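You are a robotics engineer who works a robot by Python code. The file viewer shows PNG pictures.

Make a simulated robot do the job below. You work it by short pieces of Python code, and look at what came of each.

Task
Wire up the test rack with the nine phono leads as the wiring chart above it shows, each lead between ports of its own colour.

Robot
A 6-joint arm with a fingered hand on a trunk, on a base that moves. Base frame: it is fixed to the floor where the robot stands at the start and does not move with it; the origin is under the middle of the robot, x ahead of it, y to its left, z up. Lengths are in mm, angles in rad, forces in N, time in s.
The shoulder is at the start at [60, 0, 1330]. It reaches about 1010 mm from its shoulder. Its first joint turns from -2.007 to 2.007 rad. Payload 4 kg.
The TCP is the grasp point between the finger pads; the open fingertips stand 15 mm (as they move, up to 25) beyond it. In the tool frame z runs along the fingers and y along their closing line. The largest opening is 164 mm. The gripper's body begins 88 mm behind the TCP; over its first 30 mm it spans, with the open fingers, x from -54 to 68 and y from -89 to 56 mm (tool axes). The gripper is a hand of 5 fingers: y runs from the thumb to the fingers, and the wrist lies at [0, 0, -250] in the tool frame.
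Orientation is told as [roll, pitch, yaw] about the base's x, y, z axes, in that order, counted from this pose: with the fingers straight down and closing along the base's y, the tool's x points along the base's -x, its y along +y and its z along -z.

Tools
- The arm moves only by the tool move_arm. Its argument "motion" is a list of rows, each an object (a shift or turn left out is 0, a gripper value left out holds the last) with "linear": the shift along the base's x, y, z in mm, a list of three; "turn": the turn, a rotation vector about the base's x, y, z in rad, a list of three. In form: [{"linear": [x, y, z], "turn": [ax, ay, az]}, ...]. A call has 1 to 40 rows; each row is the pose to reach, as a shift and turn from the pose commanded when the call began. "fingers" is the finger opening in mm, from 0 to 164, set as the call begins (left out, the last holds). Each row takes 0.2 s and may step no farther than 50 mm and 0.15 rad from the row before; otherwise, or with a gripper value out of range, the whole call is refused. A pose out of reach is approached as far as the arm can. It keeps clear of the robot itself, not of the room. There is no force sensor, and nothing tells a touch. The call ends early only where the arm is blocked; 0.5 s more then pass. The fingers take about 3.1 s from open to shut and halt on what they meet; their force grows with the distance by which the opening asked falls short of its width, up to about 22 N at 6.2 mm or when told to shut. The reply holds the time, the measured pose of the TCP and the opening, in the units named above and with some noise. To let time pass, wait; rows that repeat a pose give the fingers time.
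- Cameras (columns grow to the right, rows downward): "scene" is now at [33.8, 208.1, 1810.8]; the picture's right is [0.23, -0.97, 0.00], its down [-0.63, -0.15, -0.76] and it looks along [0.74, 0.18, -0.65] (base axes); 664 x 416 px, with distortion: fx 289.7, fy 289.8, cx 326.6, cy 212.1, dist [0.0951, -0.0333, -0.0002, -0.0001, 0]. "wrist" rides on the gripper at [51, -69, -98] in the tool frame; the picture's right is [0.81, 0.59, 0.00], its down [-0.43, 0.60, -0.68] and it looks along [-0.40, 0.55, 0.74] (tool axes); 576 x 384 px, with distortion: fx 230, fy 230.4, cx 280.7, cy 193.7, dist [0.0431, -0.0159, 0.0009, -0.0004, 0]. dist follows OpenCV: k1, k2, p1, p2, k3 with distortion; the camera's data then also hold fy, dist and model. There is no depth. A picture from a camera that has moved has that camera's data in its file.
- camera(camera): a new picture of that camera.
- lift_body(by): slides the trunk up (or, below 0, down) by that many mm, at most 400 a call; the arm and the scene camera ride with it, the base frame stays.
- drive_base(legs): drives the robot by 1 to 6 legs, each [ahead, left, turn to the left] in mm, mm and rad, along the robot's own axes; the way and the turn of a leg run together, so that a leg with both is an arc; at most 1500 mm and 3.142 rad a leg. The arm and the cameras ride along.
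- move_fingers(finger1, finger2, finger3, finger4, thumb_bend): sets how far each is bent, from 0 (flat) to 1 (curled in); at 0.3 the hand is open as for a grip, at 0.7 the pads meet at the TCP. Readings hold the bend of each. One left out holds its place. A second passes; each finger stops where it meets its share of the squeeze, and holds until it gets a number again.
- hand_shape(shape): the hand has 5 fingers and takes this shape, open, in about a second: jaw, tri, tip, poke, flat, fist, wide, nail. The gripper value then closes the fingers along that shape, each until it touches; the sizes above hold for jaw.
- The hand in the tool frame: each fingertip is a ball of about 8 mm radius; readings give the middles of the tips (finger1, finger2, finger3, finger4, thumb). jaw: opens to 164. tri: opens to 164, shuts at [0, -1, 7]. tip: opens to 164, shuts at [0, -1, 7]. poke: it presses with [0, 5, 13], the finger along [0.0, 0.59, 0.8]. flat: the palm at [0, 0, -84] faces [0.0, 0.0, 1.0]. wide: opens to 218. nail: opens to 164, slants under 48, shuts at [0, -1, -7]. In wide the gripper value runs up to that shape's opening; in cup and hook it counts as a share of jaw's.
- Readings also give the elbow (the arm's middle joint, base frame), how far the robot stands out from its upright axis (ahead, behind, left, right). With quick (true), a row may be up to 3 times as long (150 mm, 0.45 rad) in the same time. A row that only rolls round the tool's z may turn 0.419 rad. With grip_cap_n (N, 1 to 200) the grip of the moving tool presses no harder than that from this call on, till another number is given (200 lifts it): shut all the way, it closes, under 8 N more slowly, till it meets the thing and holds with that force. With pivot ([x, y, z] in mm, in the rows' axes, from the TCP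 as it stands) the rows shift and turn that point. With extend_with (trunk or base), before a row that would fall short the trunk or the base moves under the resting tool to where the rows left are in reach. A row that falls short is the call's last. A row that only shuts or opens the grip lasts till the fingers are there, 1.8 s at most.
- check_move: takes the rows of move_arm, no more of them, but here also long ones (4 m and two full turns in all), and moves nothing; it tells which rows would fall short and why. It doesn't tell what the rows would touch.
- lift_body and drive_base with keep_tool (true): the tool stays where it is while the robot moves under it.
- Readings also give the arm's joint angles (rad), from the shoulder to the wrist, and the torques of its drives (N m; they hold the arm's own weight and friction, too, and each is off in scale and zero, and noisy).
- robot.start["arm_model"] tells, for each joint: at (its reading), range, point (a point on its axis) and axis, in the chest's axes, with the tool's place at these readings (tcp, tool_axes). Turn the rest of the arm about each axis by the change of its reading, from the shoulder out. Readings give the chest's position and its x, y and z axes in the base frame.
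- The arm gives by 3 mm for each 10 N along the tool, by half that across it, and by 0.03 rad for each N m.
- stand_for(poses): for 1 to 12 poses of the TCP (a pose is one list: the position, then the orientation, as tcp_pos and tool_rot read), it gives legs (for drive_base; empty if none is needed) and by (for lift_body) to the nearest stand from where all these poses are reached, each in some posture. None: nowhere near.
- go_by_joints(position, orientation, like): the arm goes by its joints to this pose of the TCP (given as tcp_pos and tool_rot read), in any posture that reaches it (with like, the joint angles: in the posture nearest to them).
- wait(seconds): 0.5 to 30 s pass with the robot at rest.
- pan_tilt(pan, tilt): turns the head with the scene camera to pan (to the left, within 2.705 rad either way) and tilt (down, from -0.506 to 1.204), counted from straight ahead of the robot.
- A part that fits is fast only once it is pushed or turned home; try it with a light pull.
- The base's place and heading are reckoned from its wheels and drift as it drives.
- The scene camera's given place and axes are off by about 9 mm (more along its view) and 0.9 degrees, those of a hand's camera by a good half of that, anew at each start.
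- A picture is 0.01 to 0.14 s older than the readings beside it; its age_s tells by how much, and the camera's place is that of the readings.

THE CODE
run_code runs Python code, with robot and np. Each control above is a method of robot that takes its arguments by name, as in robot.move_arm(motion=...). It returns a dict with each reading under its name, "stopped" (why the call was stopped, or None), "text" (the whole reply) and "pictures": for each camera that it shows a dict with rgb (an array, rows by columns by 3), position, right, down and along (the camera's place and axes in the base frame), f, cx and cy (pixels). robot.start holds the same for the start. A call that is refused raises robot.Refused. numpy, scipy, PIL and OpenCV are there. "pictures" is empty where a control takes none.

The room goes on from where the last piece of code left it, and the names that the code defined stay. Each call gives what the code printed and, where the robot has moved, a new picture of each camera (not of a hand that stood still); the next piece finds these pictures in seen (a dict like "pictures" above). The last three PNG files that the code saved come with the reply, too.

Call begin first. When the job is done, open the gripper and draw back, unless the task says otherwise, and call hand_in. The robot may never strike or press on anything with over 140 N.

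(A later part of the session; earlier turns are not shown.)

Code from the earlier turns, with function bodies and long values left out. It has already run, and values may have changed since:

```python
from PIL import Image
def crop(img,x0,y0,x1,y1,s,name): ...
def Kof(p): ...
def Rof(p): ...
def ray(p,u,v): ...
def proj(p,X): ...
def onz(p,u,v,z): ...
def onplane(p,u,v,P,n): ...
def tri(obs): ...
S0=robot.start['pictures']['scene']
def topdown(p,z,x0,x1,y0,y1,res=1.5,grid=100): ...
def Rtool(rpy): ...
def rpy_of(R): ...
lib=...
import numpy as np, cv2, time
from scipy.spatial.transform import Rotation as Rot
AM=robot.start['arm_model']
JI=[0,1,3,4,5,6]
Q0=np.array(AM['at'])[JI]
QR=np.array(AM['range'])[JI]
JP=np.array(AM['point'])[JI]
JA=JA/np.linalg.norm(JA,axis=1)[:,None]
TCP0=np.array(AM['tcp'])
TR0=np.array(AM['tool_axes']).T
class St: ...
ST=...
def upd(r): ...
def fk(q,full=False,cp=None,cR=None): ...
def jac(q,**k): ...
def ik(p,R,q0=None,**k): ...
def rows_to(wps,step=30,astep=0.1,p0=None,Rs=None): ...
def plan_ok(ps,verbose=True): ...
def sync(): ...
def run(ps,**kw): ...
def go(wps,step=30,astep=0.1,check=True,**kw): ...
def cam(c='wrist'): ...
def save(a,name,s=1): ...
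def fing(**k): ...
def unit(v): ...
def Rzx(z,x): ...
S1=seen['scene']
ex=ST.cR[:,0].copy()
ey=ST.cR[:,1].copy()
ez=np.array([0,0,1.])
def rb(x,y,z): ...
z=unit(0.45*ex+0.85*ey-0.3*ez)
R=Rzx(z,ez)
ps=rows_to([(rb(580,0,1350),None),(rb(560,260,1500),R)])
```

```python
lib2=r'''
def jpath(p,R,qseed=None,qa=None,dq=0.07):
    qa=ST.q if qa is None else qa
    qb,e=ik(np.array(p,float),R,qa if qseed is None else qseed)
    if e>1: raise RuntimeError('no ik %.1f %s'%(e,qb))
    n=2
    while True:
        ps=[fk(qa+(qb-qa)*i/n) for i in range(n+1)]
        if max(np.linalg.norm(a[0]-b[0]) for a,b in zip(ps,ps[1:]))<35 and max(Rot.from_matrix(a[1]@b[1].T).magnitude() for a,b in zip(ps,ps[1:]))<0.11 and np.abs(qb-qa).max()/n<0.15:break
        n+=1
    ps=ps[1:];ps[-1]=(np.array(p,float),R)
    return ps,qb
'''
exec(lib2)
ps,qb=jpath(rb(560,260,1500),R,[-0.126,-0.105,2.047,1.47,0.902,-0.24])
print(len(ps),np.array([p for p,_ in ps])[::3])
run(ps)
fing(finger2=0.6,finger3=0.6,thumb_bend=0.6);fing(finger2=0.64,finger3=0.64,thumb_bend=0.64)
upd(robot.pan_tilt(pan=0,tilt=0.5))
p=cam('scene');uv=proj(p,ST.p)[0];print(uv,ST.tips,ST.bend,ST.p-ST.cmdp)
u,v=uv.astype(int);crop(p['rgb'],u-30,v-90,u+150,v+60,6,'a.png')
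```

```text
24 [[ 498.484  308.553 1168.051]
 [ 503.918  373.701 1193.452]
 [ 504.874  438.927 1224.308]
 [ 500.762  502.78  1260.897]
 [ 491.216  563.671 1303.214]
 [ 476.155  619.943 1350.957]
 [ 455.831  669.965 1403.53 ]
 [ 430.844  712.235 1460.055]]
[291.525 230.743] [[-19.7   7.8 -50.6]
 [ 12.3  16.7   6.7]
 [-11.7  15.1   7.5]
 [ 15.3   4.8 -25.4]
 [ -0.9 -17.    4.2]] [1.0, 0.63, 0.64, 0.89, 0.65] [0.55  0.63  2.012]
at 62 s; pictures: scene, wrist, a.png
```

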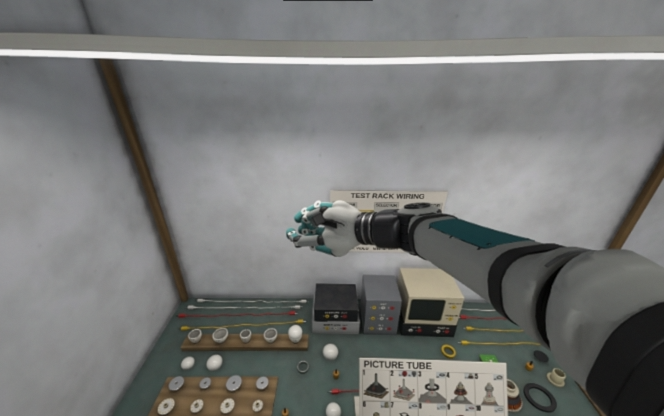

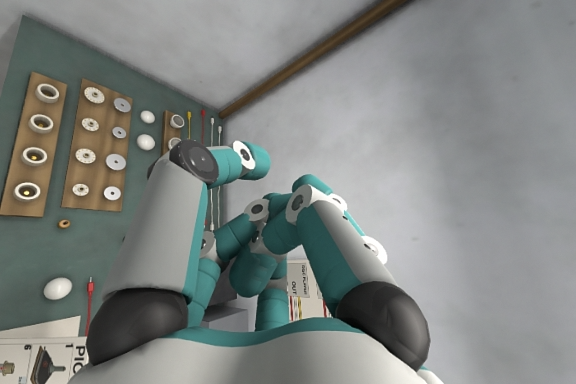

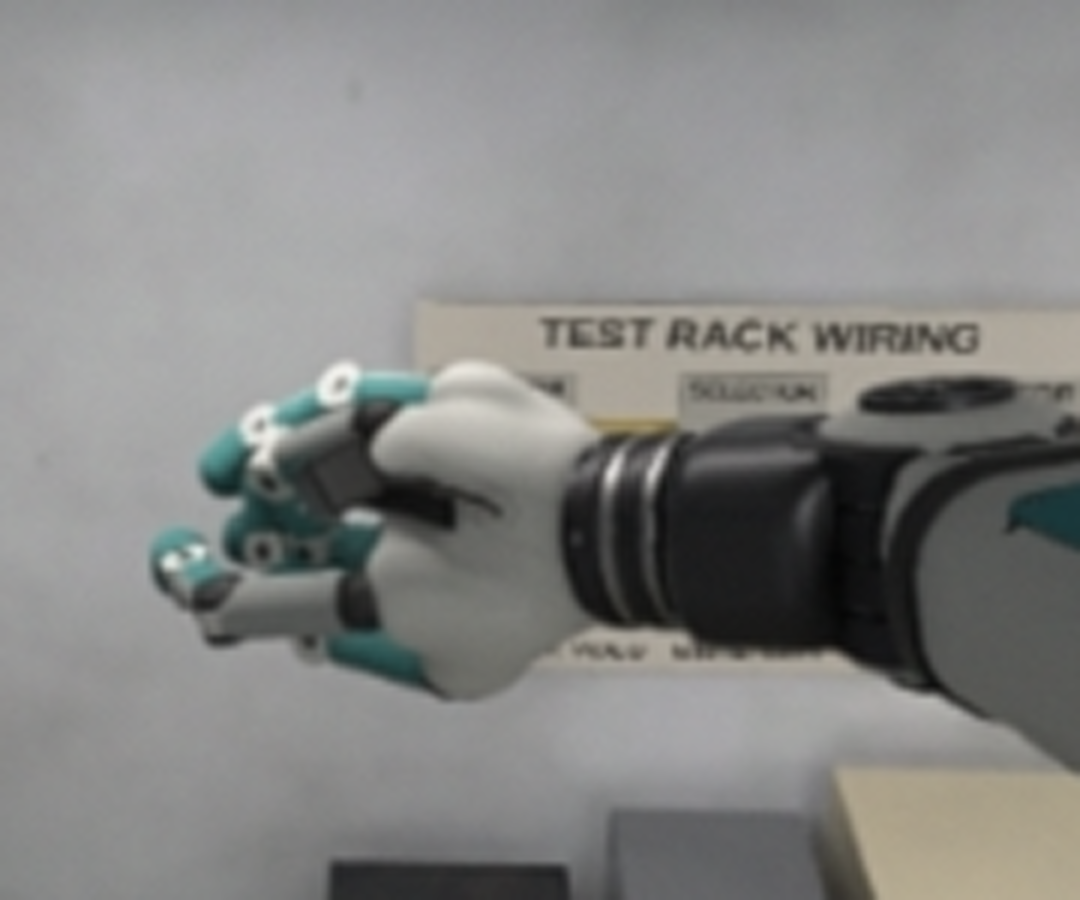

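```python
W=seen['wrist']
CAMP=np.array([51,-69,-98.]);CAMR=np.array([[0.809,-0.434,-0.397],[0.588,0.597,0.547],[0,-0.675,0.737]])
U,_,Vt=np.linalg.svd(CAMR);CAMR=U@Vt
def toolcam(p):
    q=dict(p);q['position']=CAMP;q['right'],q['down'],q['along']=CAMR.T;return q
T=toolcam(W)
def gridcrop(img,x0,y0,x1,y1,s,name=None,g=10):
    a=cv2.resize(np.ascontiguousarray(img[y0:y1,x0:x1]),None,fx=s,fy=s,interpolation=cv2.INTER_CUBIC)
    for x in range(int(np.ceil(x0/g)*g),x1,g):
        c=int((x-x0+.5)*s);cv2.line(a,(c,0),(c,6),(0,255,255),1)
        if (x//g)%2==0:cv2.putText(a,str(x),(c-12,18),0,.4,(0,255,255),1)
    for y in range(int(np.ceil(y0/g)*g),y1,g):
        c=int((y-y0+.5)*s);cv2.line(a,(0,c),(6,c),(0,255,255),1)
        if (y//g)%2==0:cv2.putText(a,str(y),(8,c+4),0,.4,(0,255,255),1)
    if name:Image.fromarray(a).save(name)
    return a
a=gridcrop(W['rgb'],150,120,430,350,4)
for uv in proj(T,ST.tips):
    cv2.circle(a,(int((uv[0]-150+.5)*4),int((uv[1]-120+.5)*4)),4,(255,0,0),-1)
save(a,'a.png')
def fplane(ang,off,u,v):
    e=np.array([np.cos(np.radians(ang)),np.sin(np.radians(ang)),0]);n=np.array([-e[1],e[0],0])
    if n@CAMP<0:n=-n
    X=onplane(T,u,v,n*off,n);return round(X@e,1),round(X[2],1)
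print('f4',fplane(198,9,205,243),fplane(198,9,258,209))
print('f1',fplane(-18,9,300,203),fplane(-18,9,385,320))
print('th',fplane(-90,9,198,160),fplane(-90,9,244,155),fplane(-90,9,140,320))
print('f2',fplane(54,9,375,248),fplane(54,9,337,204))
```

```text
f4 (np.float64(32.4), np.float64(-35.7)) (np.float64(7.7), np.float64(-21.8))
f1 (np.float64(25.7), np.float64(-37.8)) (np.float64(44.9), np.float64(-82.6))
th (np.float64(52.2), np.float64(-41.6)) (np.float64(36.3), np.float64(-19.1)) (np.float64(49.6), np.float64(-83.8))
f2 (np.float64(43.6), np.float64(-36.0)) (np.float64(29.1), np.float64(-11.9))
at 62 s; pictures: a.png
```

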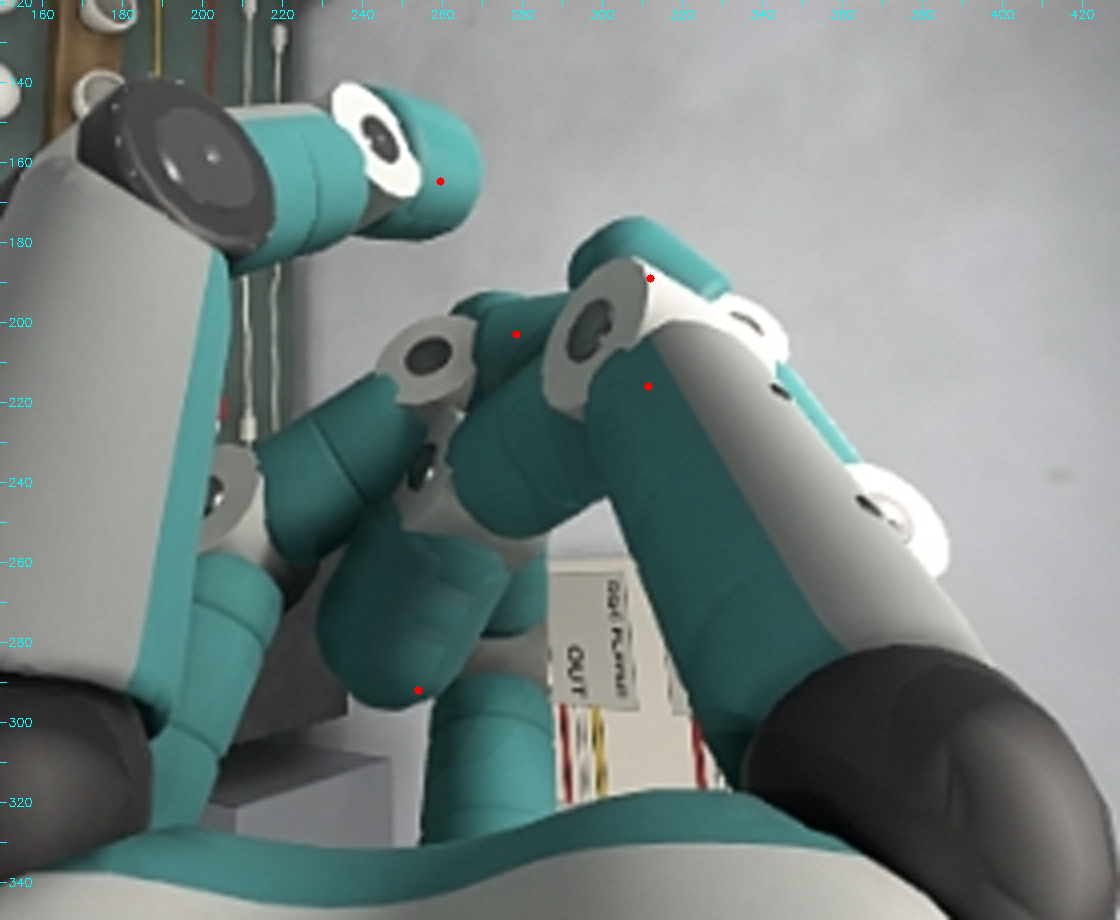

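```python
S2=seen['scene']
gridcrop(S0['rgb'],210,185,390,375,5,'a.png')
gridcrop(S1['rgb'],260,170,450,350,5,'b.png')
gridcrop(S2['rgb'],300,255,520,416,5,'c.png')
```

```text
at 62 s; pictures: a.png, b.png, c.png
```

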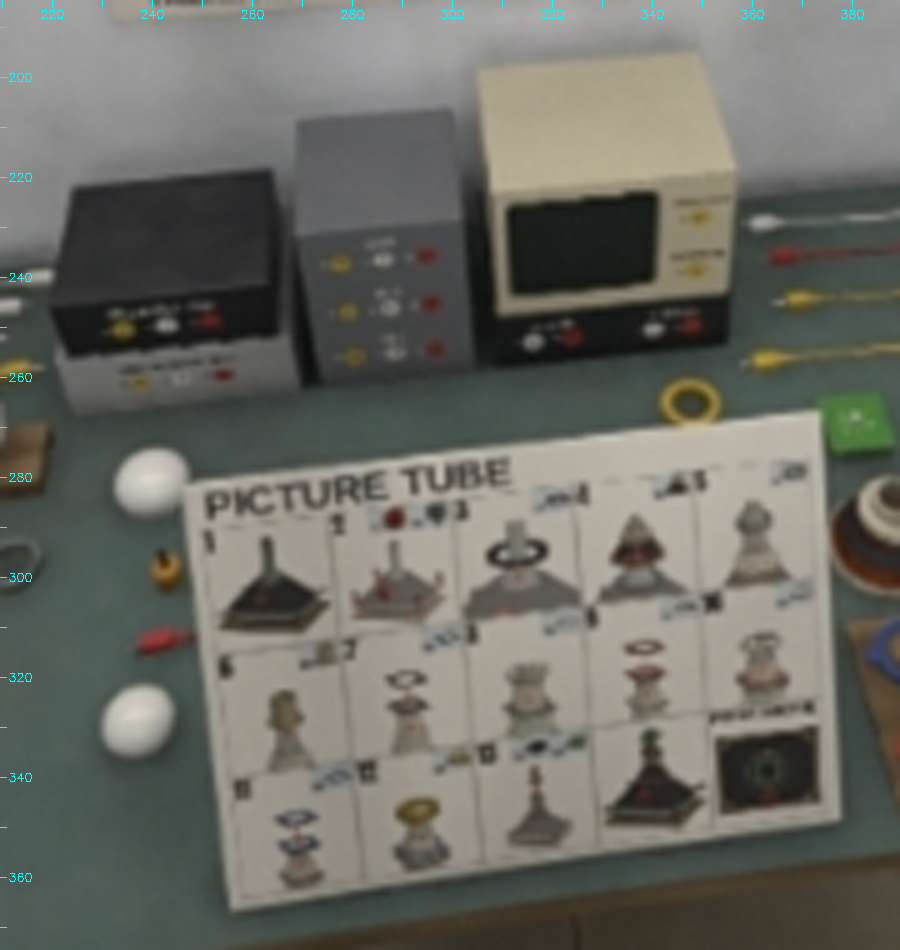

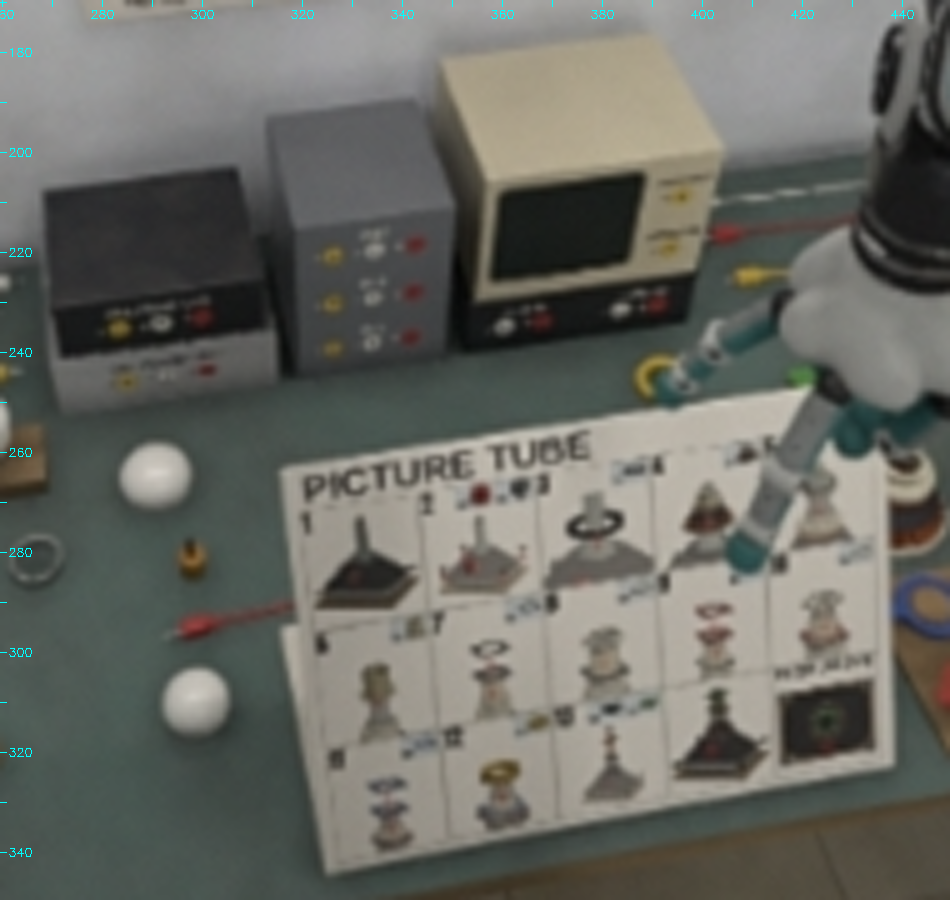

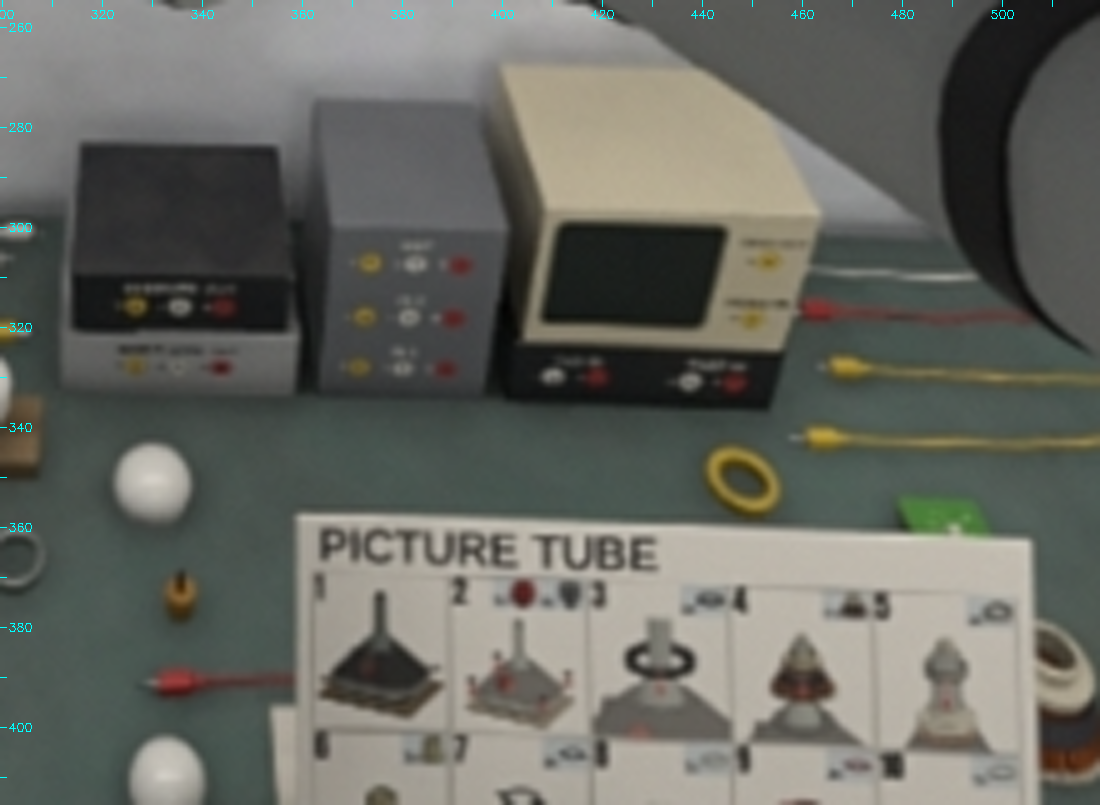

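```python
hd=0.365
BX=np.array([np.cos(hd),np.sin(hd),0]);BY=np.array([-np.sin(hd),np.cos(hd),0])
RB=np.array([BX,BY,ez]).T
def toB(p): return np.array(p,float)@RB
def frB(*p): return RB@np.array(p[0] if len(p)==1 else p,float)
pts={'signTL':[(246.5,281),(315.3,263),(358.6,357.3)],'signTR':[(373.5,266.5),None,(505.5,362.3)],
'signBL':[(255.5,366.3),(324.8,344.3),None],'signBR':[(377.5,348.3),(438.3,322.5),None],
'monTR':[(356.5,217.5),(403.8,199),(463.3,297)],'monTRback':[(349,195),(389,176),None],'ampBR':[(355,253),(396.3,233.5),(453.3,336)],
'selTL':[(269.3,231),(318.5,215.5),(365.5,300)],'leftBL':[(224.5,267),(271.8,252),(311.8,332)],'blackTR':[(265.8,239.3),(312,226),(358,309)],'egg':[(239.6,280.7),(290.3,264.5),(329.8,350.7)]}
for k,v in pts.items():
    X,e=tri([(p,*uv) for p,uv in zip([S0,S1,S2],v) if uv]);print(k,toB(X),e)
print('robot',toB(ST.cp))
```

```text
signTL [ 712.499  367.281 1017.339] [5.8, 2.9, 5.4]
signTR [ 716.663  -58.413 1020.303] [3.7, 3.7]
signBL [547.239 361.781 784.837] [4.5, 4.5]
signBR [551.22  -52.771 789.371] [2.3, 2.3]
monTR [1010.876  -63.81   983.144] [5.7, 3.0, 5.4]
monTRback [1204.242  -68.846  965.458] [0.3, 0.3]
ampBR [1021.97   -74.718  746.142] [3.3, 2.9, 4.9]
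selTL [1021.73   311.431  937.546] [6.8, 4.7, 6.2]
leftBL [1018.17   536.657  742.255] [5.7, 5.2, 5.8]
blackTR [1047.468  337.766  857.828] [11.4, 7.6, 5.2]
egg [916.904 456.253 761.019] [5.5, 4.2, 4.9]
robot [  93.684  265.339 1329.9  ]
at 62 s; pictures: none, as the robot has not moved
```

```python
def Rgrip(psi,th,roll=0.):
    """plug points along bench azimuth psi; tool leans back by th; roll about plug axis"""
    a=np.cos(psi)*BX+np.sin(psi)*BY
    R=Rzx(np.sin(th)*a-np.cos(th)*ez,a)
    return Rot.from_rotvec(a*roll).as_matrix()@R
R=Rzx(-ez-0.25*BX,BX*np.cos(-0.6)+BY*np.sin(-0.6))
ps,qb=jpath(frB(520,450,1130),R,[-0.4,0.3,2.0,0,0.8,2.0]);print(qb,toB(np.array([p for p,_ in ps]))[::4])
run(ps)
upd(robot.pan_tilt(pan=0,tilt=1.2))
```

```text
[-0.376  0.372  2.029  0.117  0.969  2.512] [[ 641.298  545.839 1481.207]
 [ 621.339  553.644 1402.269]
 [ 596.849  549.156 1328.685]
 [ 571.148  533.314 1262.706]
 [ 547.568  508.054 1205.863]
 [ 529.091  476.182 1158.861]]
at 69 s; pictures: scene, wrist
```

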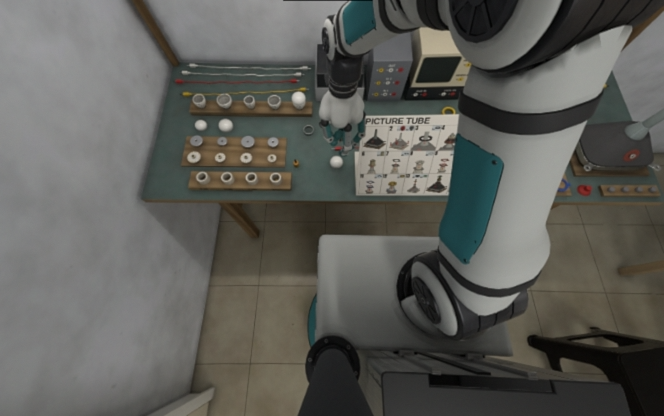

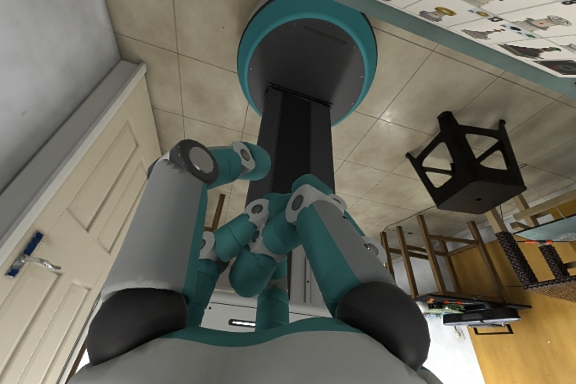

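```python
S3=seen['scene'];W3=seen['wrist']
print('legL',toB(onz(S3,257,235,0)),'legR',toB(onz(S0,437,397,0)))
print('platform',toB(onz(S3,320,236,1230))-toB(ST.cp),toB(onz(S3,510,355,1230))-toB(ST.cp))
print('edge',toB(onz(S3,143,201,770)),toB(onz(S3,650,203,770)))
gridcrop(W3['rgb'],180,0,420,340,3,'a.png',20)
print(toB(W3['position']))
for uv in [(230,297),(310,303),(270,85),(330,105)]:
    o,d=ray(W3,*uv);print(uv,toB(d))
gridcrop(S3['rgb'],130,40,664,260,3,'b.png',20)
```

```text
legL [609.749 903.837   0.   ] legR [ 616.138 -483.842    0.   ]
platform [156.215 202.348 -99.7  ] [ -33.547 -113.875  -99.7  ]
edge [ 502.649 1130.682  770.   ] [ 547.382 -679.492  770.   ]
[ 619.763  476.357 1207.7  ]
(230, 297) [-0.981 -0.107 -0.162]
(310, 303) [-0.899 -0.405 -0.167]
(270, 85) [-0.516 -0.06  -0.855]
(330, 105) [-0.488 -0.303 -0.818]
at 69 s; pictures: a.png, b.png
```

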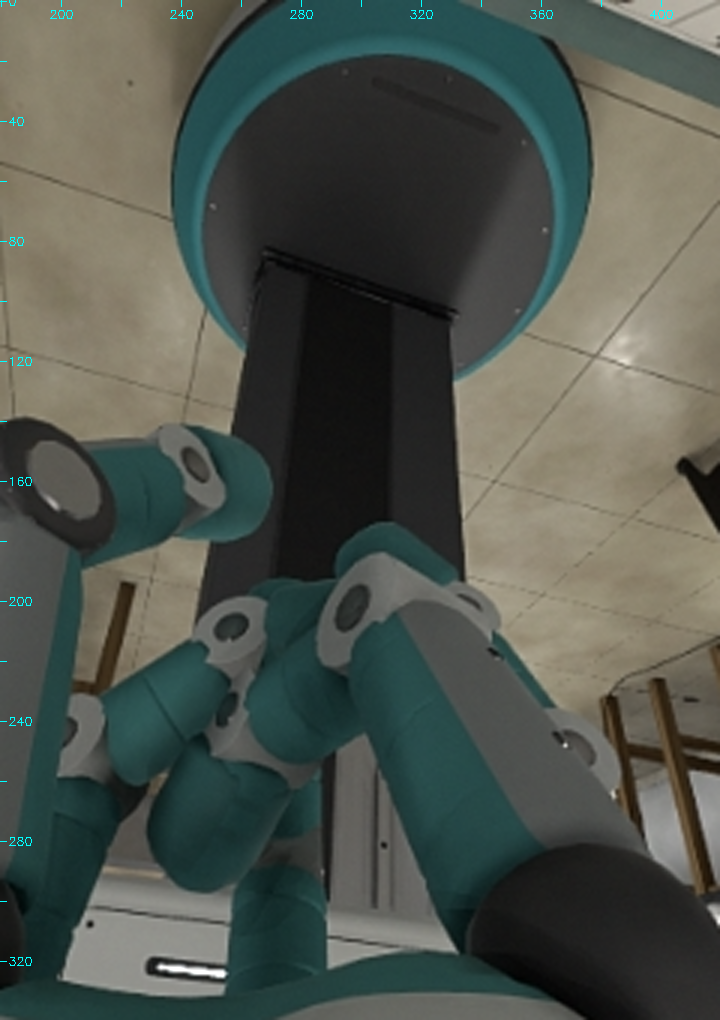

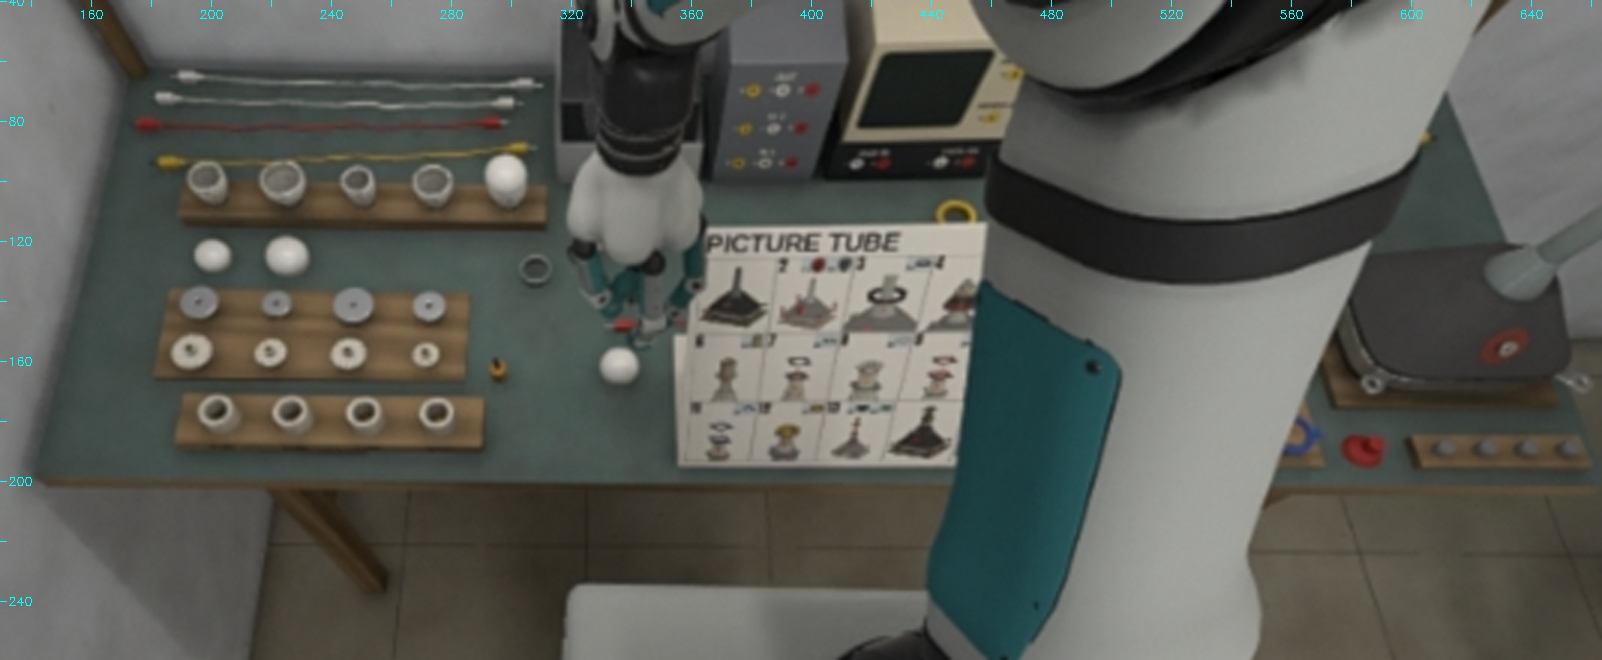

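```python
upd(robot.pan_tilt(pan=0.3,tilt=0.1));La=cam('scene')
upd(robot.lift_body(by=-120,keep_tool=True));sync();Lb=cam('scene')
save(np.vstack([gridcrop(La['rgb'],0,60,664,260,2,None,20),gridcrop(Lb['rgb'],0,60,664,260,2,None,20)]),'a.png')
print(La['position'],Lb['position'],ST.q)
```

```text
[ -51.7  497.5 1872.6] [ -52.   497.  1753.1] [-0.38   0.166  1.953  0.099  1.243  2.55 ]
at 73 s; pictures: scene, wrist, a.png
```

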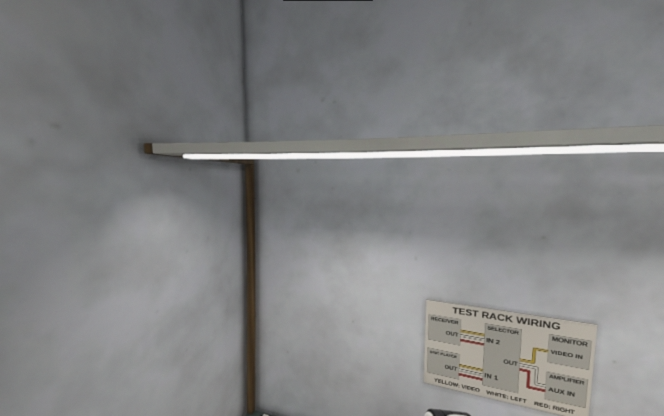

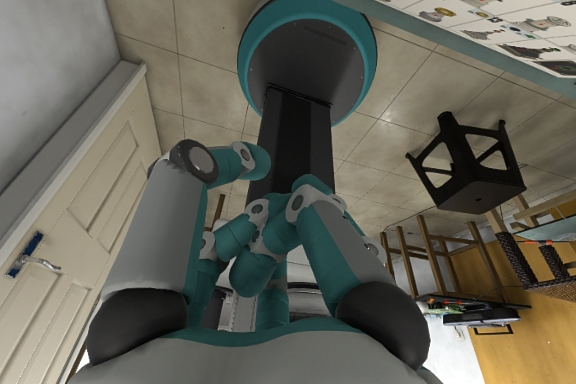

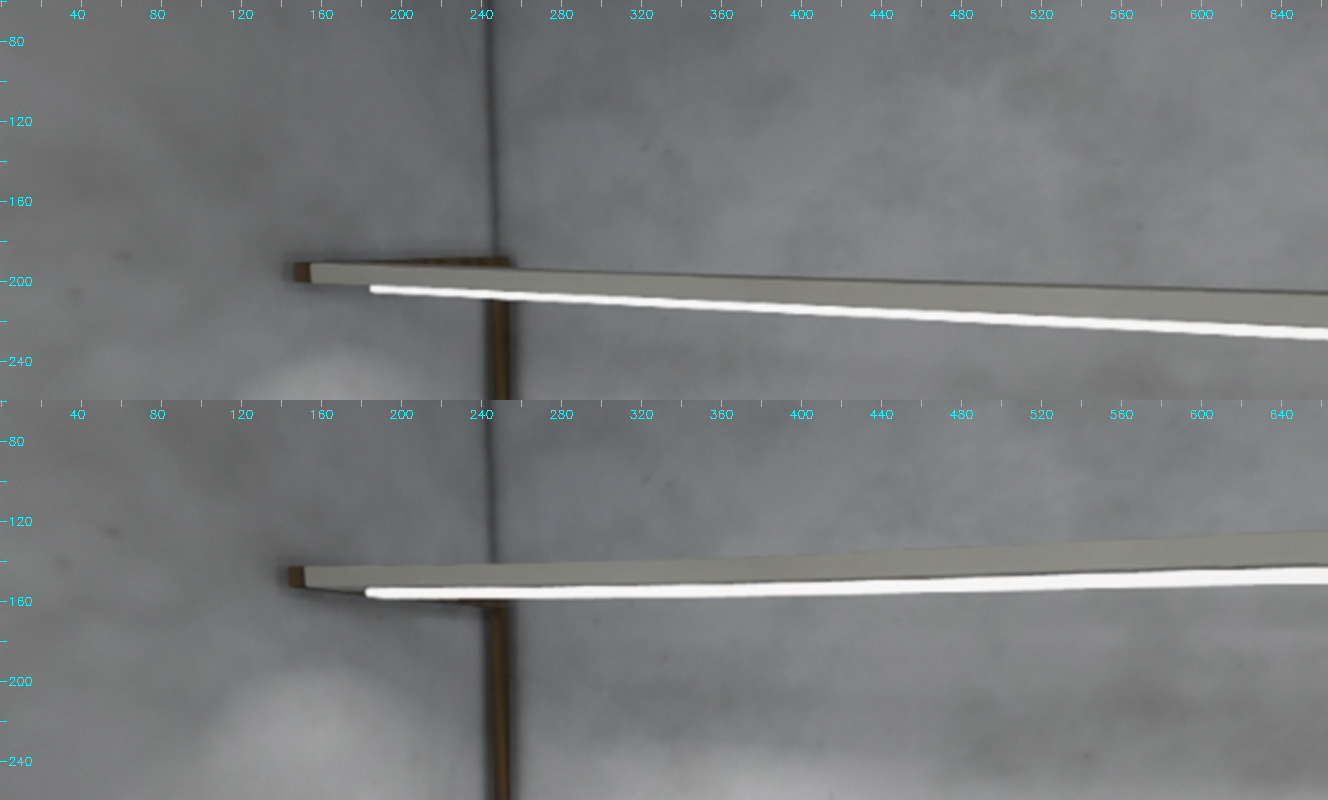

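```python
X,e=tri([(La,184.5,203.5),(Lb,182.5,155.5)]);print(toB(X),e)
X,e=tri([(La,146,191),(Lb,143.5,142.5)]);print(toB(X),e)
crop(Lb['rgb'],415,290,610,416,6,'a.png')
```

```text
[ 719.285 1063.39  1818.544] [0.8, 0.8]
[ 695.113 1155.033 1849.19 ] [1.1, 1.1]
at 73 s; pictures: a.png
```

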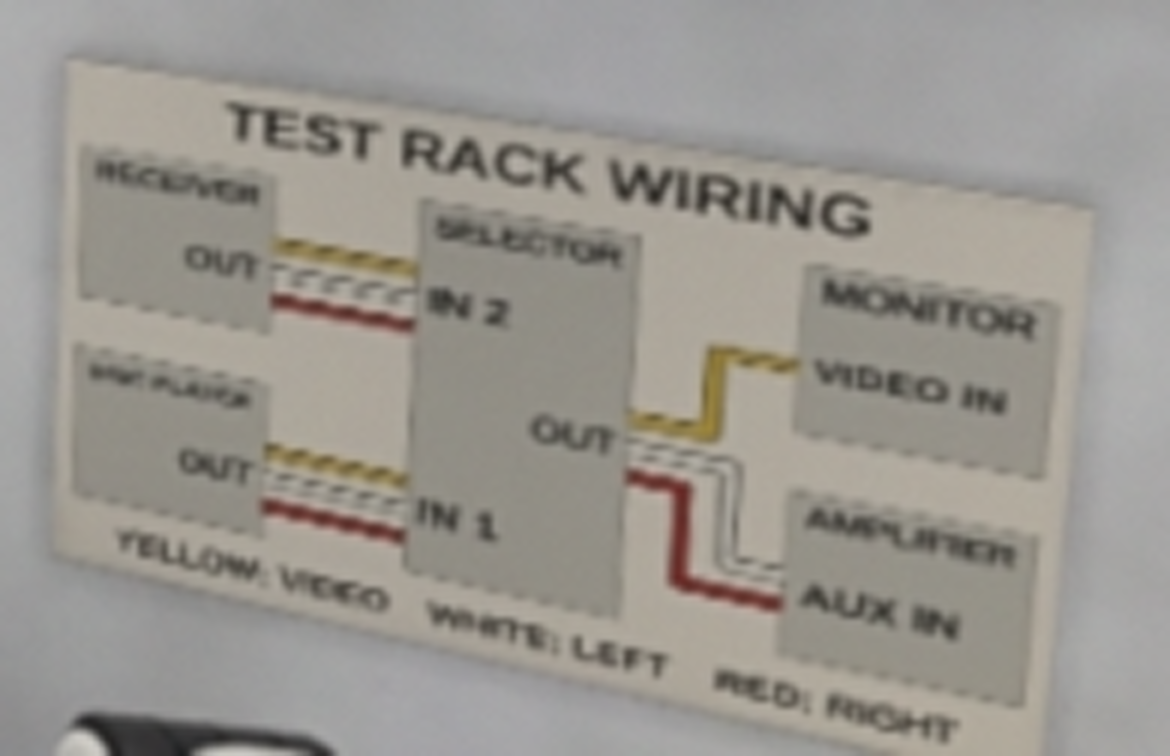

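```python
upd(robot.lift_body(by=90));sync()
def base_pose():
    x,y,h=ST.r['robot x, y, heading'];b=toB([x,y,0]);return b[0],b[1],h-hd
def drive_to(bx,by,bh=0.):
    x,y,h=base_pose();d=np.array([bx-x,by-y]);c,s=np.cos(h),np.sin(h)
    legs=[[float(c*d[0]+s*d[1]),float(-s*d[0]+c*d[1]),0.]]
    if abs(bh-h)>0.03: legs.append([0,0,float(bh-h)])
    r=upd(robot.drive_base(legs=legs));sync();print('base',np.round(base_pose(),3),r['stopped'])
drive_to(380,235,0.02)
print(toB(ST.p),ST.q,ST.cp)
R=Rgrip(0,np.radians(35))
ps=rows_to([(frB(900,300,1120),R)]);plan_ok(ps)
```

```text
base [370.002 237.365   0.039] None
[ 792.844  428.953 1221.3  ] [-0.379  0.166  1.953  0.099  1.243  2.55 ] [ 260.9  354.2 1300.5]
plan: err 190.8 maxstep 1.02 qend [-0.14   0.129  2.447 -1.915  0.109  3.002]
at 77 s; pictures: scene, wrist
```

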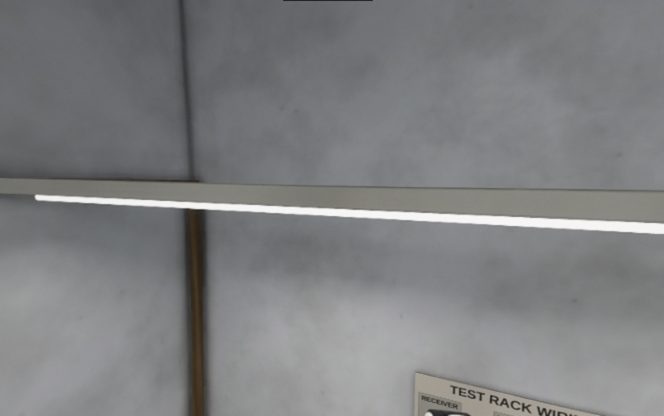

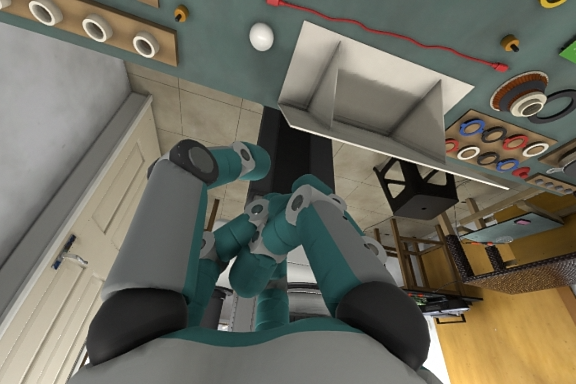

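```python
lib3=r'''
def iks(p,R,**k):
    sols=[]
    cp=k.get('cp',ST.cp);cR=k.get('cR',ST.cR)
    w=cR.T@(np.array(p)-250*R[:,2]-cp);q1=-np.arctan2(w[1],w[0]-58.6)
    for q5 in (0,1.5,-1.5):
        for q6 in (0.7,-0.7):
            for q7 in (-2,0,2):
                q,e=ik(np.array(p,float),R,[q1,0.6,1.8,q5,q6,q7],**k)
                if e<0.5 and not any(np.abs(q-s).max()<0.1 for s in sols): sols.append(q)
    return sols
def jgo(p,R,zmin=None,dry=False,pick=None,**kw):
    sols=iks(p,R)
    if not sols: raise RuntimeError('unreachable')
    sols.sort(key=lambda q:np.abs(q-ST.q)@np.array([1,1,1,1.5,1,1]))
    qb=sols[0] if pick is None else min(sols,key=pick)
    ps,qb=jpath(p,R,qb)
    P=toB(np.array([a for a,_ in ps]))
    print('jgo q',qb,'box',P.min(0),P.max(0))
    if zmin is not None and P[:,2].min()<zmin: raise RuntimeError('too low')
    if dry:return ps
    ok=run(ps,**kw)
    if np.abs(ST.q-qb).max()>0.1: print('  ended at q',ST.q,ST.p-ST.cmdp)
    return ok
'''
exec(lib3)
upd(robot.pan_tilt(pan=-0.1,tilt=0.95))
R=Rgrip(0,np.radians(35))
print(iks(frB(900,300,1120),R))
for pB in [(970,450,815),(970,250,815),(970,250,930),(970,100,815),(970,-30,900)]:
    for th in (25,35):
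        print(pB,th,iks(frB(pB),Rgrip(0,np.radians(th))))
```

```text
[array([-0.14 ,  0.13 ,  2.447, -1.93 ,  0.11 , -2.631]), array([-0.14 ,  0.13 ,  2.447,  1.208, -0.11 ,  0.514])]
(970, 450, 815) 25 [array([-0.408,  1.12 ,  1.741, -2.131,  0.218, -2.158]), array([-0.408,  1.12 ,  1.741,  1.009, -0.218,  0.986])]
(970, 450, 815) 35 [array([-0.445,  1.148,  1.809, -2.486,  0.454, -1.766]), array([-0.445,  1.148,  1.809,  0.655, -0.454,  1.376])]
(970, 250, 815) 25 [array([ 0.018,  1.078,  1.894,  0.034, -0.267,  1.56 ])]
(970, 250, 815) 35 [array([ 0.015,  1.116,  1.963,  0.027, -0.548,  1.57 ])]
(970, 250, 930) 25 [array([ 0.018,  0.765,  2.058,  0.076, -0.118,  1.518])]
(970, 250, 930) 35 [array([ 0.016,  0.786,  2.149,  0.035, -0.405,  1.56 ])]
(970, 100, 815) 25 [array([ 0.352,  1.096,  1.826,  2.555,  0.237, -1.279]), array([ 0.352,  1.096,  1.826, -0.587, -0.237,  1.863])]
(970, 100, 815) 35 [array([ 0.379,  1.129,  1.895,  2.734,  0.501, -1.488]), array([ 0.379,  1.129,  1.895, -0.408, -0.501,  1.654])]
(970, -30, 900) 25 [array([ 0.596,  0.941,  1.77 ,  1.338,  0.231, -0.272]), array([ 0.596,  0.941,  1.769, -1.805, -0.231,  2.871])]
(970, -30, 900) 35 [array([ 0.637,  0.954,  1.851,  2.073,  0.377, -1.039]), array([ 0.637,  0.954,  1.85 , -1.069, -0.376,  2.103])]
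at 79 s; pictures: scene, wrist
```

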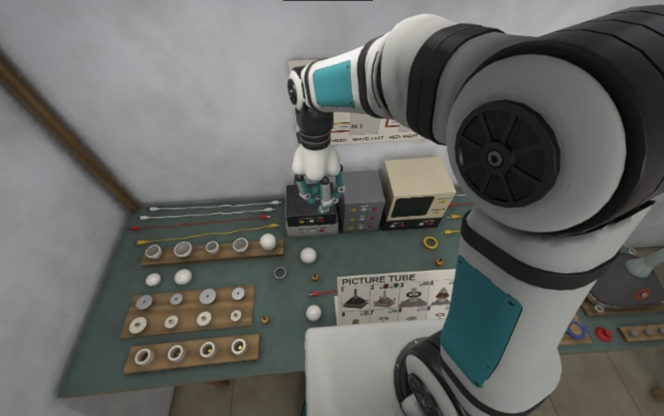

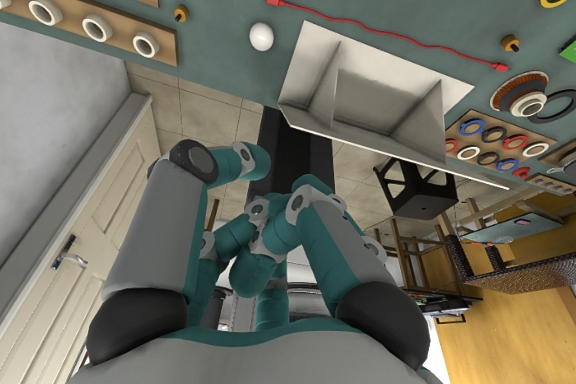

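```python
V={}
def Rlook(zB,xB): return Rzx(frB(zB),frB(xB))
def snap(name):
    upd(robot.wait(seconds=0.5));p=cam();p['tcp']=ST.p.copy();p['Rt']=ST.R.copy();p['tips']=ST.tips.copy();V[name]=p;return p
jgo(frB(930,400,1100),Rlook((0.1,0,-1),(-0.6,0.8,0)),zmin=1090);snap('a')
go([(frB(930,150,1100),None)]);snap('b')
go([(frB(930,-50,1100),Rlook((0.1,0,-1),(-1,0,0)))]);snap('c')
print(ST.q)
save(V['a'],'a.png',2);save(V['b'],'b.png',2);save(V['c'],'c.png',2)
```

```text
jgo q [-0.282  0.442  1.902 -0.047  0.704 -0.283] box [ 796.83  400.   1100.  ] [ 930.     427.426 1216.948]
[ 0.586  0.557  1.712  0.066  0.785 -2.161]
at 92 s; pictures: scene, wrist, a.png, b.png, c.png
```

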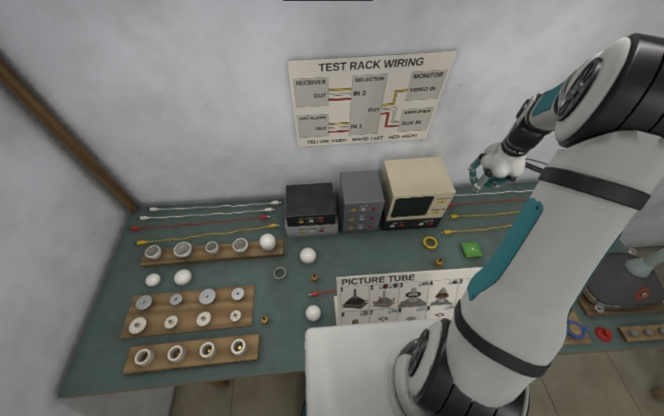

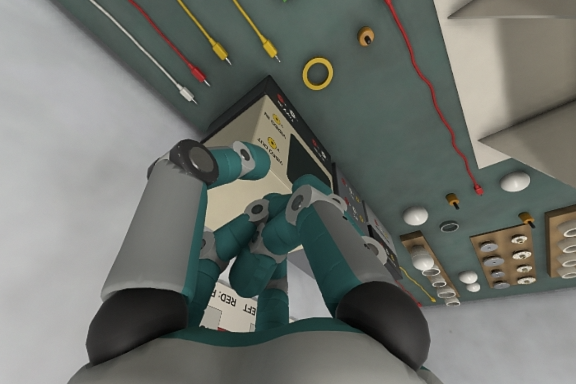

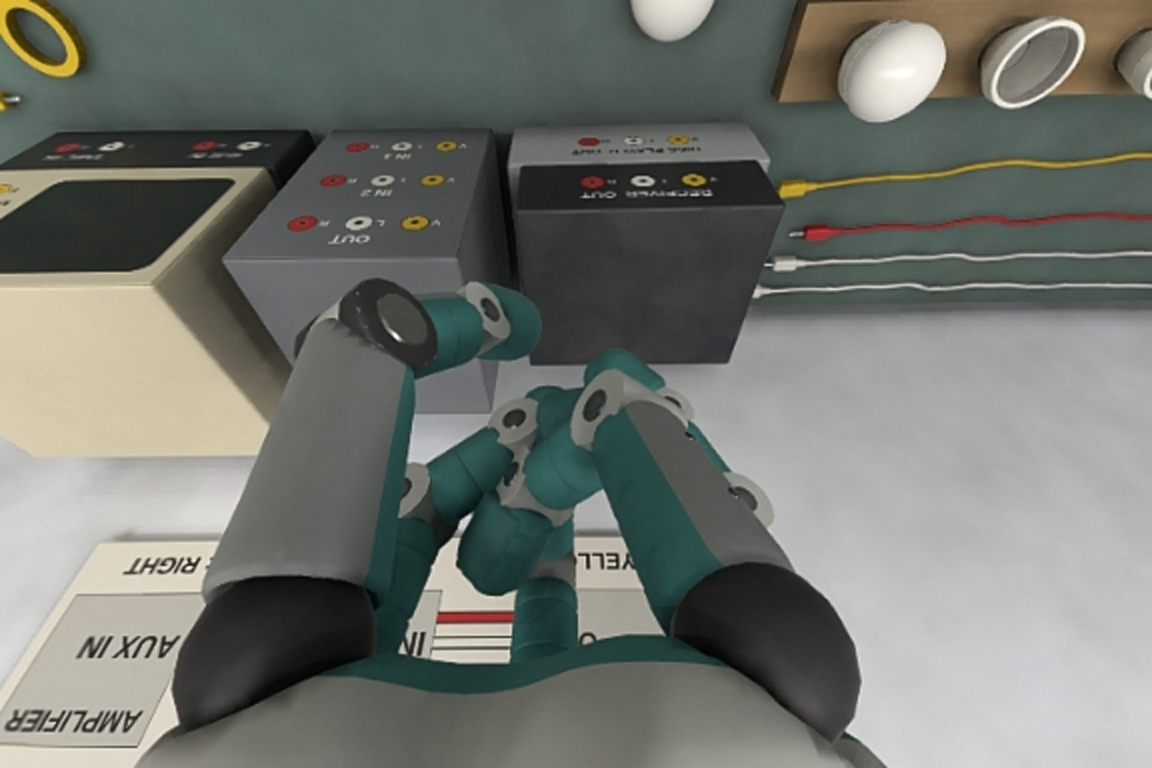

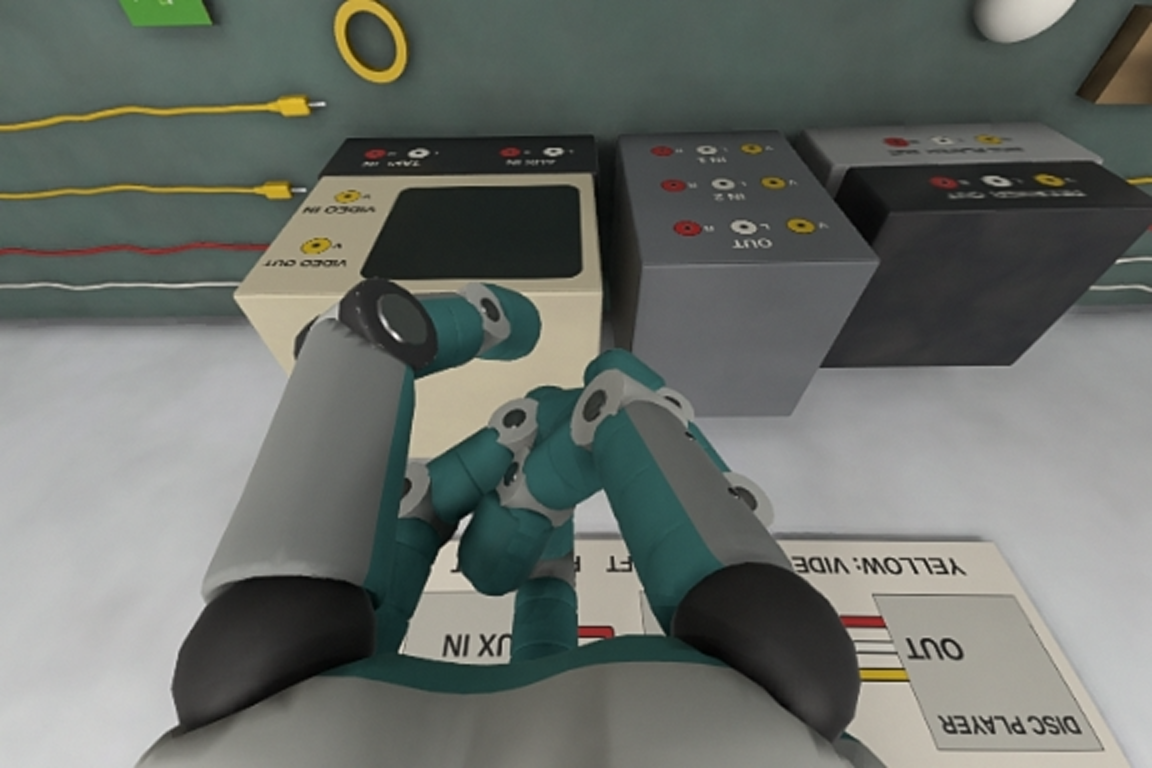

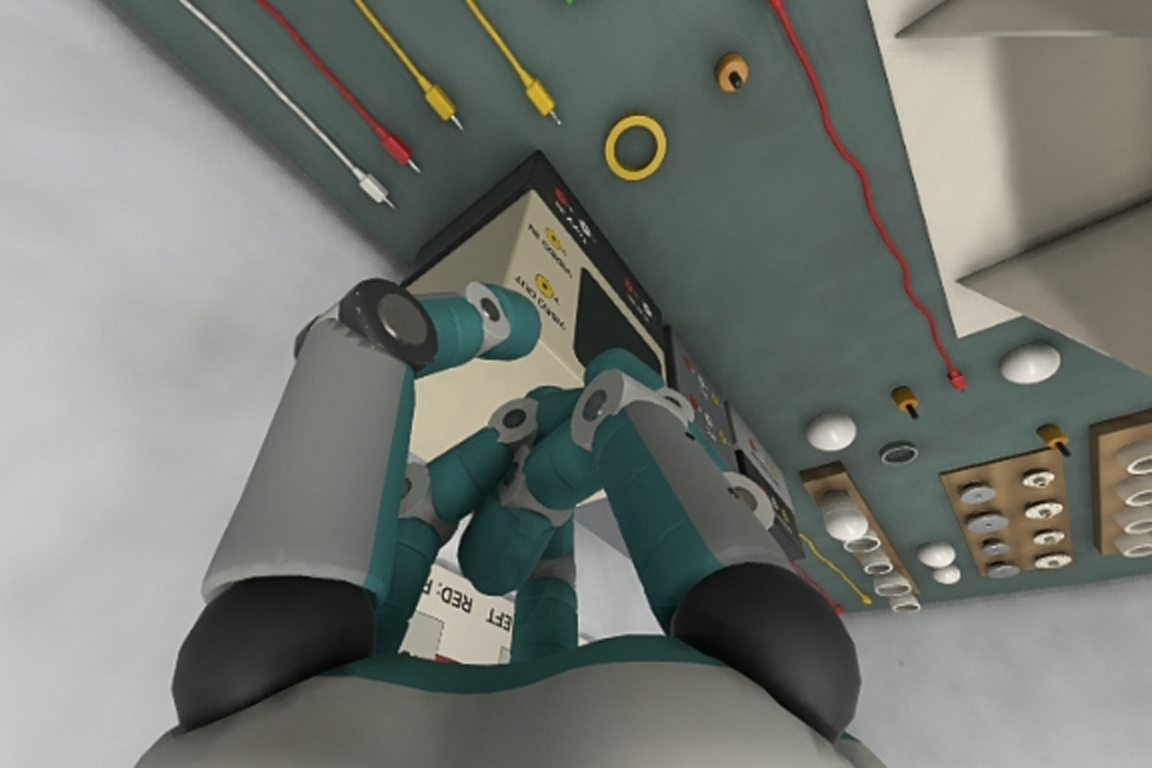

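```python
def h(u,v,s=2): return ((u+.5)/s-.5,(v+.5)/s-.5)
ab={'outR':((302,223),(687,228)),'outW':((358,222),(743,227)),'outY':((415,222),(800,226)),
'in2R':((333,181),(673,185)),'in2W':((383,180),(722,184)),'in2Y':((432,180),(773,183)),
'in1R':((357,147),(662,151)),'in1W':((401,146),(706,149)),'in1Y':((447,146),(752,148)),
'recR':((592,182),(942,183)),'recW':((643,181),(995,181)),'recY':((693,180),(1047,180)),
'disR':((589,142),(895,142)),'disW':((633,140),(942,140)),'disY':((678,140),(988,139)),
'auxR':((205,146),(510,152)),'auxW':((249,145),(553,151)),'tapR':((68,147),(375,154)),'tapW':((112,146),(418,153)),'vidY':((4,189),(348,197)),
'selTL':((458,258),(879,260)),'selTR':((223,258),(639,264)),'monTL':((149,285),(601,294)),'ampBL':((307,130),(592,135)),'selBL':((490,128),(778,130)),'disBL':((750,124),(1044,122)),'strip':((777,101),(1078,103)),'recTback':((728,362),(1013,364))}
PT={}
for k,(a,b) in ab.items():
    X,e=tri([(V['a'],*h(*a)),(V['b'],*h(*b))]);PT[k]=X;print(k,toB(X).round(1),e)
for k,b,c in [('ypin',(326,104),(559,124)),('ybodyF',(308,105),(549,109)),('ybodyB',(278,106),(532,84)),('ampBR',(348,137),(540,150))]:
    X,e=tri([(V['b'],*h(*b)),(V['c'],*h(*c))]);print(k,toB(X).round(1),e)
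```

```text
outR [989.4 229.8 909.1] [0.3, 0.3]
outW [988.  265.8 909. ] [0.6, 0.6]
outY [987.2 302.3 908.5] [0.6, 0.6]
in2R [989.  229.8 848.8] [0.1, 0.1]
in2W [988.1 265.9 847.6] [0.4, 0.4]
in2Y [986.4 302.1 849.1] [0.4, 0.4]
in1R [988.3 229.8 788.9] [0.2, 0.2]
in1W [986.7 265.5 788.3] [0.1, 0.1]
in1Y [985.8 302.9 787.8] [0.1, 0.1]
recR [982.9 418.9 854.4] [0.4, 0.4]
recW [981.6 455.7 853.8] [0.2, 0.2]
recY [980.3 491.4 854. ] [0.1, 0.1]
disR [982.3 419.1 782.3] [0.1, 0.1]
disW [979.9 454.9 783.5] [0.2, 0.2]
disY [979.4 491.7 782.8] [0.1, 0.1]
auxR [993.  104.4 784.6] [0.3, 0.3]
auxW [991.5 140.2 784.1] [0.4, 0.4]
tapR [997.2  -8.3 784.3] [0.8, 0.8]
tapW [996.   27.3 783.1] [0.6, 0.6]
vidY [1001.3  -11.5  850.9] [1.2, 1.2]
selTL [987.8 335.7 947.1] [0.1, 0.1]
selTR [993.5 195.4 944.9] [0.4, 0.4]
monTL [992.9 170.7 974.9] [1.2, 1.2]
ampBL [991.3 174.  748.6] [0.3, 0.3]
selBL [984.2 334.2 751.9] [0.3, 0.3]
disBL [977.8 559.  748.5] [0.7, 0.7]
strip [961.6 575.9 748.3] [0.4, 0.4]
recTback [1124.7  549.1  892.3] [0.0, 0.0]
ypin [970.  -43.3 766.7] [2.1, 2.1]
ybodyF [970.1 -57.  768.9] [1.8, 1.8]
ybodyB [969.9 -78.7 773.7] [1.6, 1.6]
ampBR [996.3 -35.8 762.4] [2.6, 2.6]
at 92 s; pictures: none, as the robot has not moved
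```

```python
jgo(frB(900,50,1100),Rlook((0.3,0,-1),(0,1,0)),zmin=1090);snap('d')
jgo(frB(920,200,1100),Rlook((0.3,0,-1),(1,0.3,0)),zmin=1090,pick=lambda q:abs(q[3]));snap('e')
jgo(frB(900,400,1100),Rlook((0.2,0,-1),(1,0,0)),zmin=1090,pick=lambda q:abs(q[3]));snap('f')
print(ST.q)
save(V['d'],'a.png',2);save(V['e'],'b.png',2);save(V['f'],'c.png',2)
```

```text
jgo q [ 0.481  0.326  2.114  0.283  0.452 -0.679] box [ 900.     -43.286 1100.   ] [ 928.007   50.    1101.193]
jgo q [0.13  0.279 2.179 0.066 0.394 1.122] box [ 902.786   60.856 1097.939] [ 920.  200. 1100.]
jgo q [-0.325  0.336  2.077 -0.135  0.548  2.046] box [ 900.     228.592 1099.317] [ 922.066  400.    1100.   ]
[-0.316  0.33   2.087 -0.122  0.543  2.021]
at 102 s; pictures: scene, wrist, a.png, b.png, c.png
```

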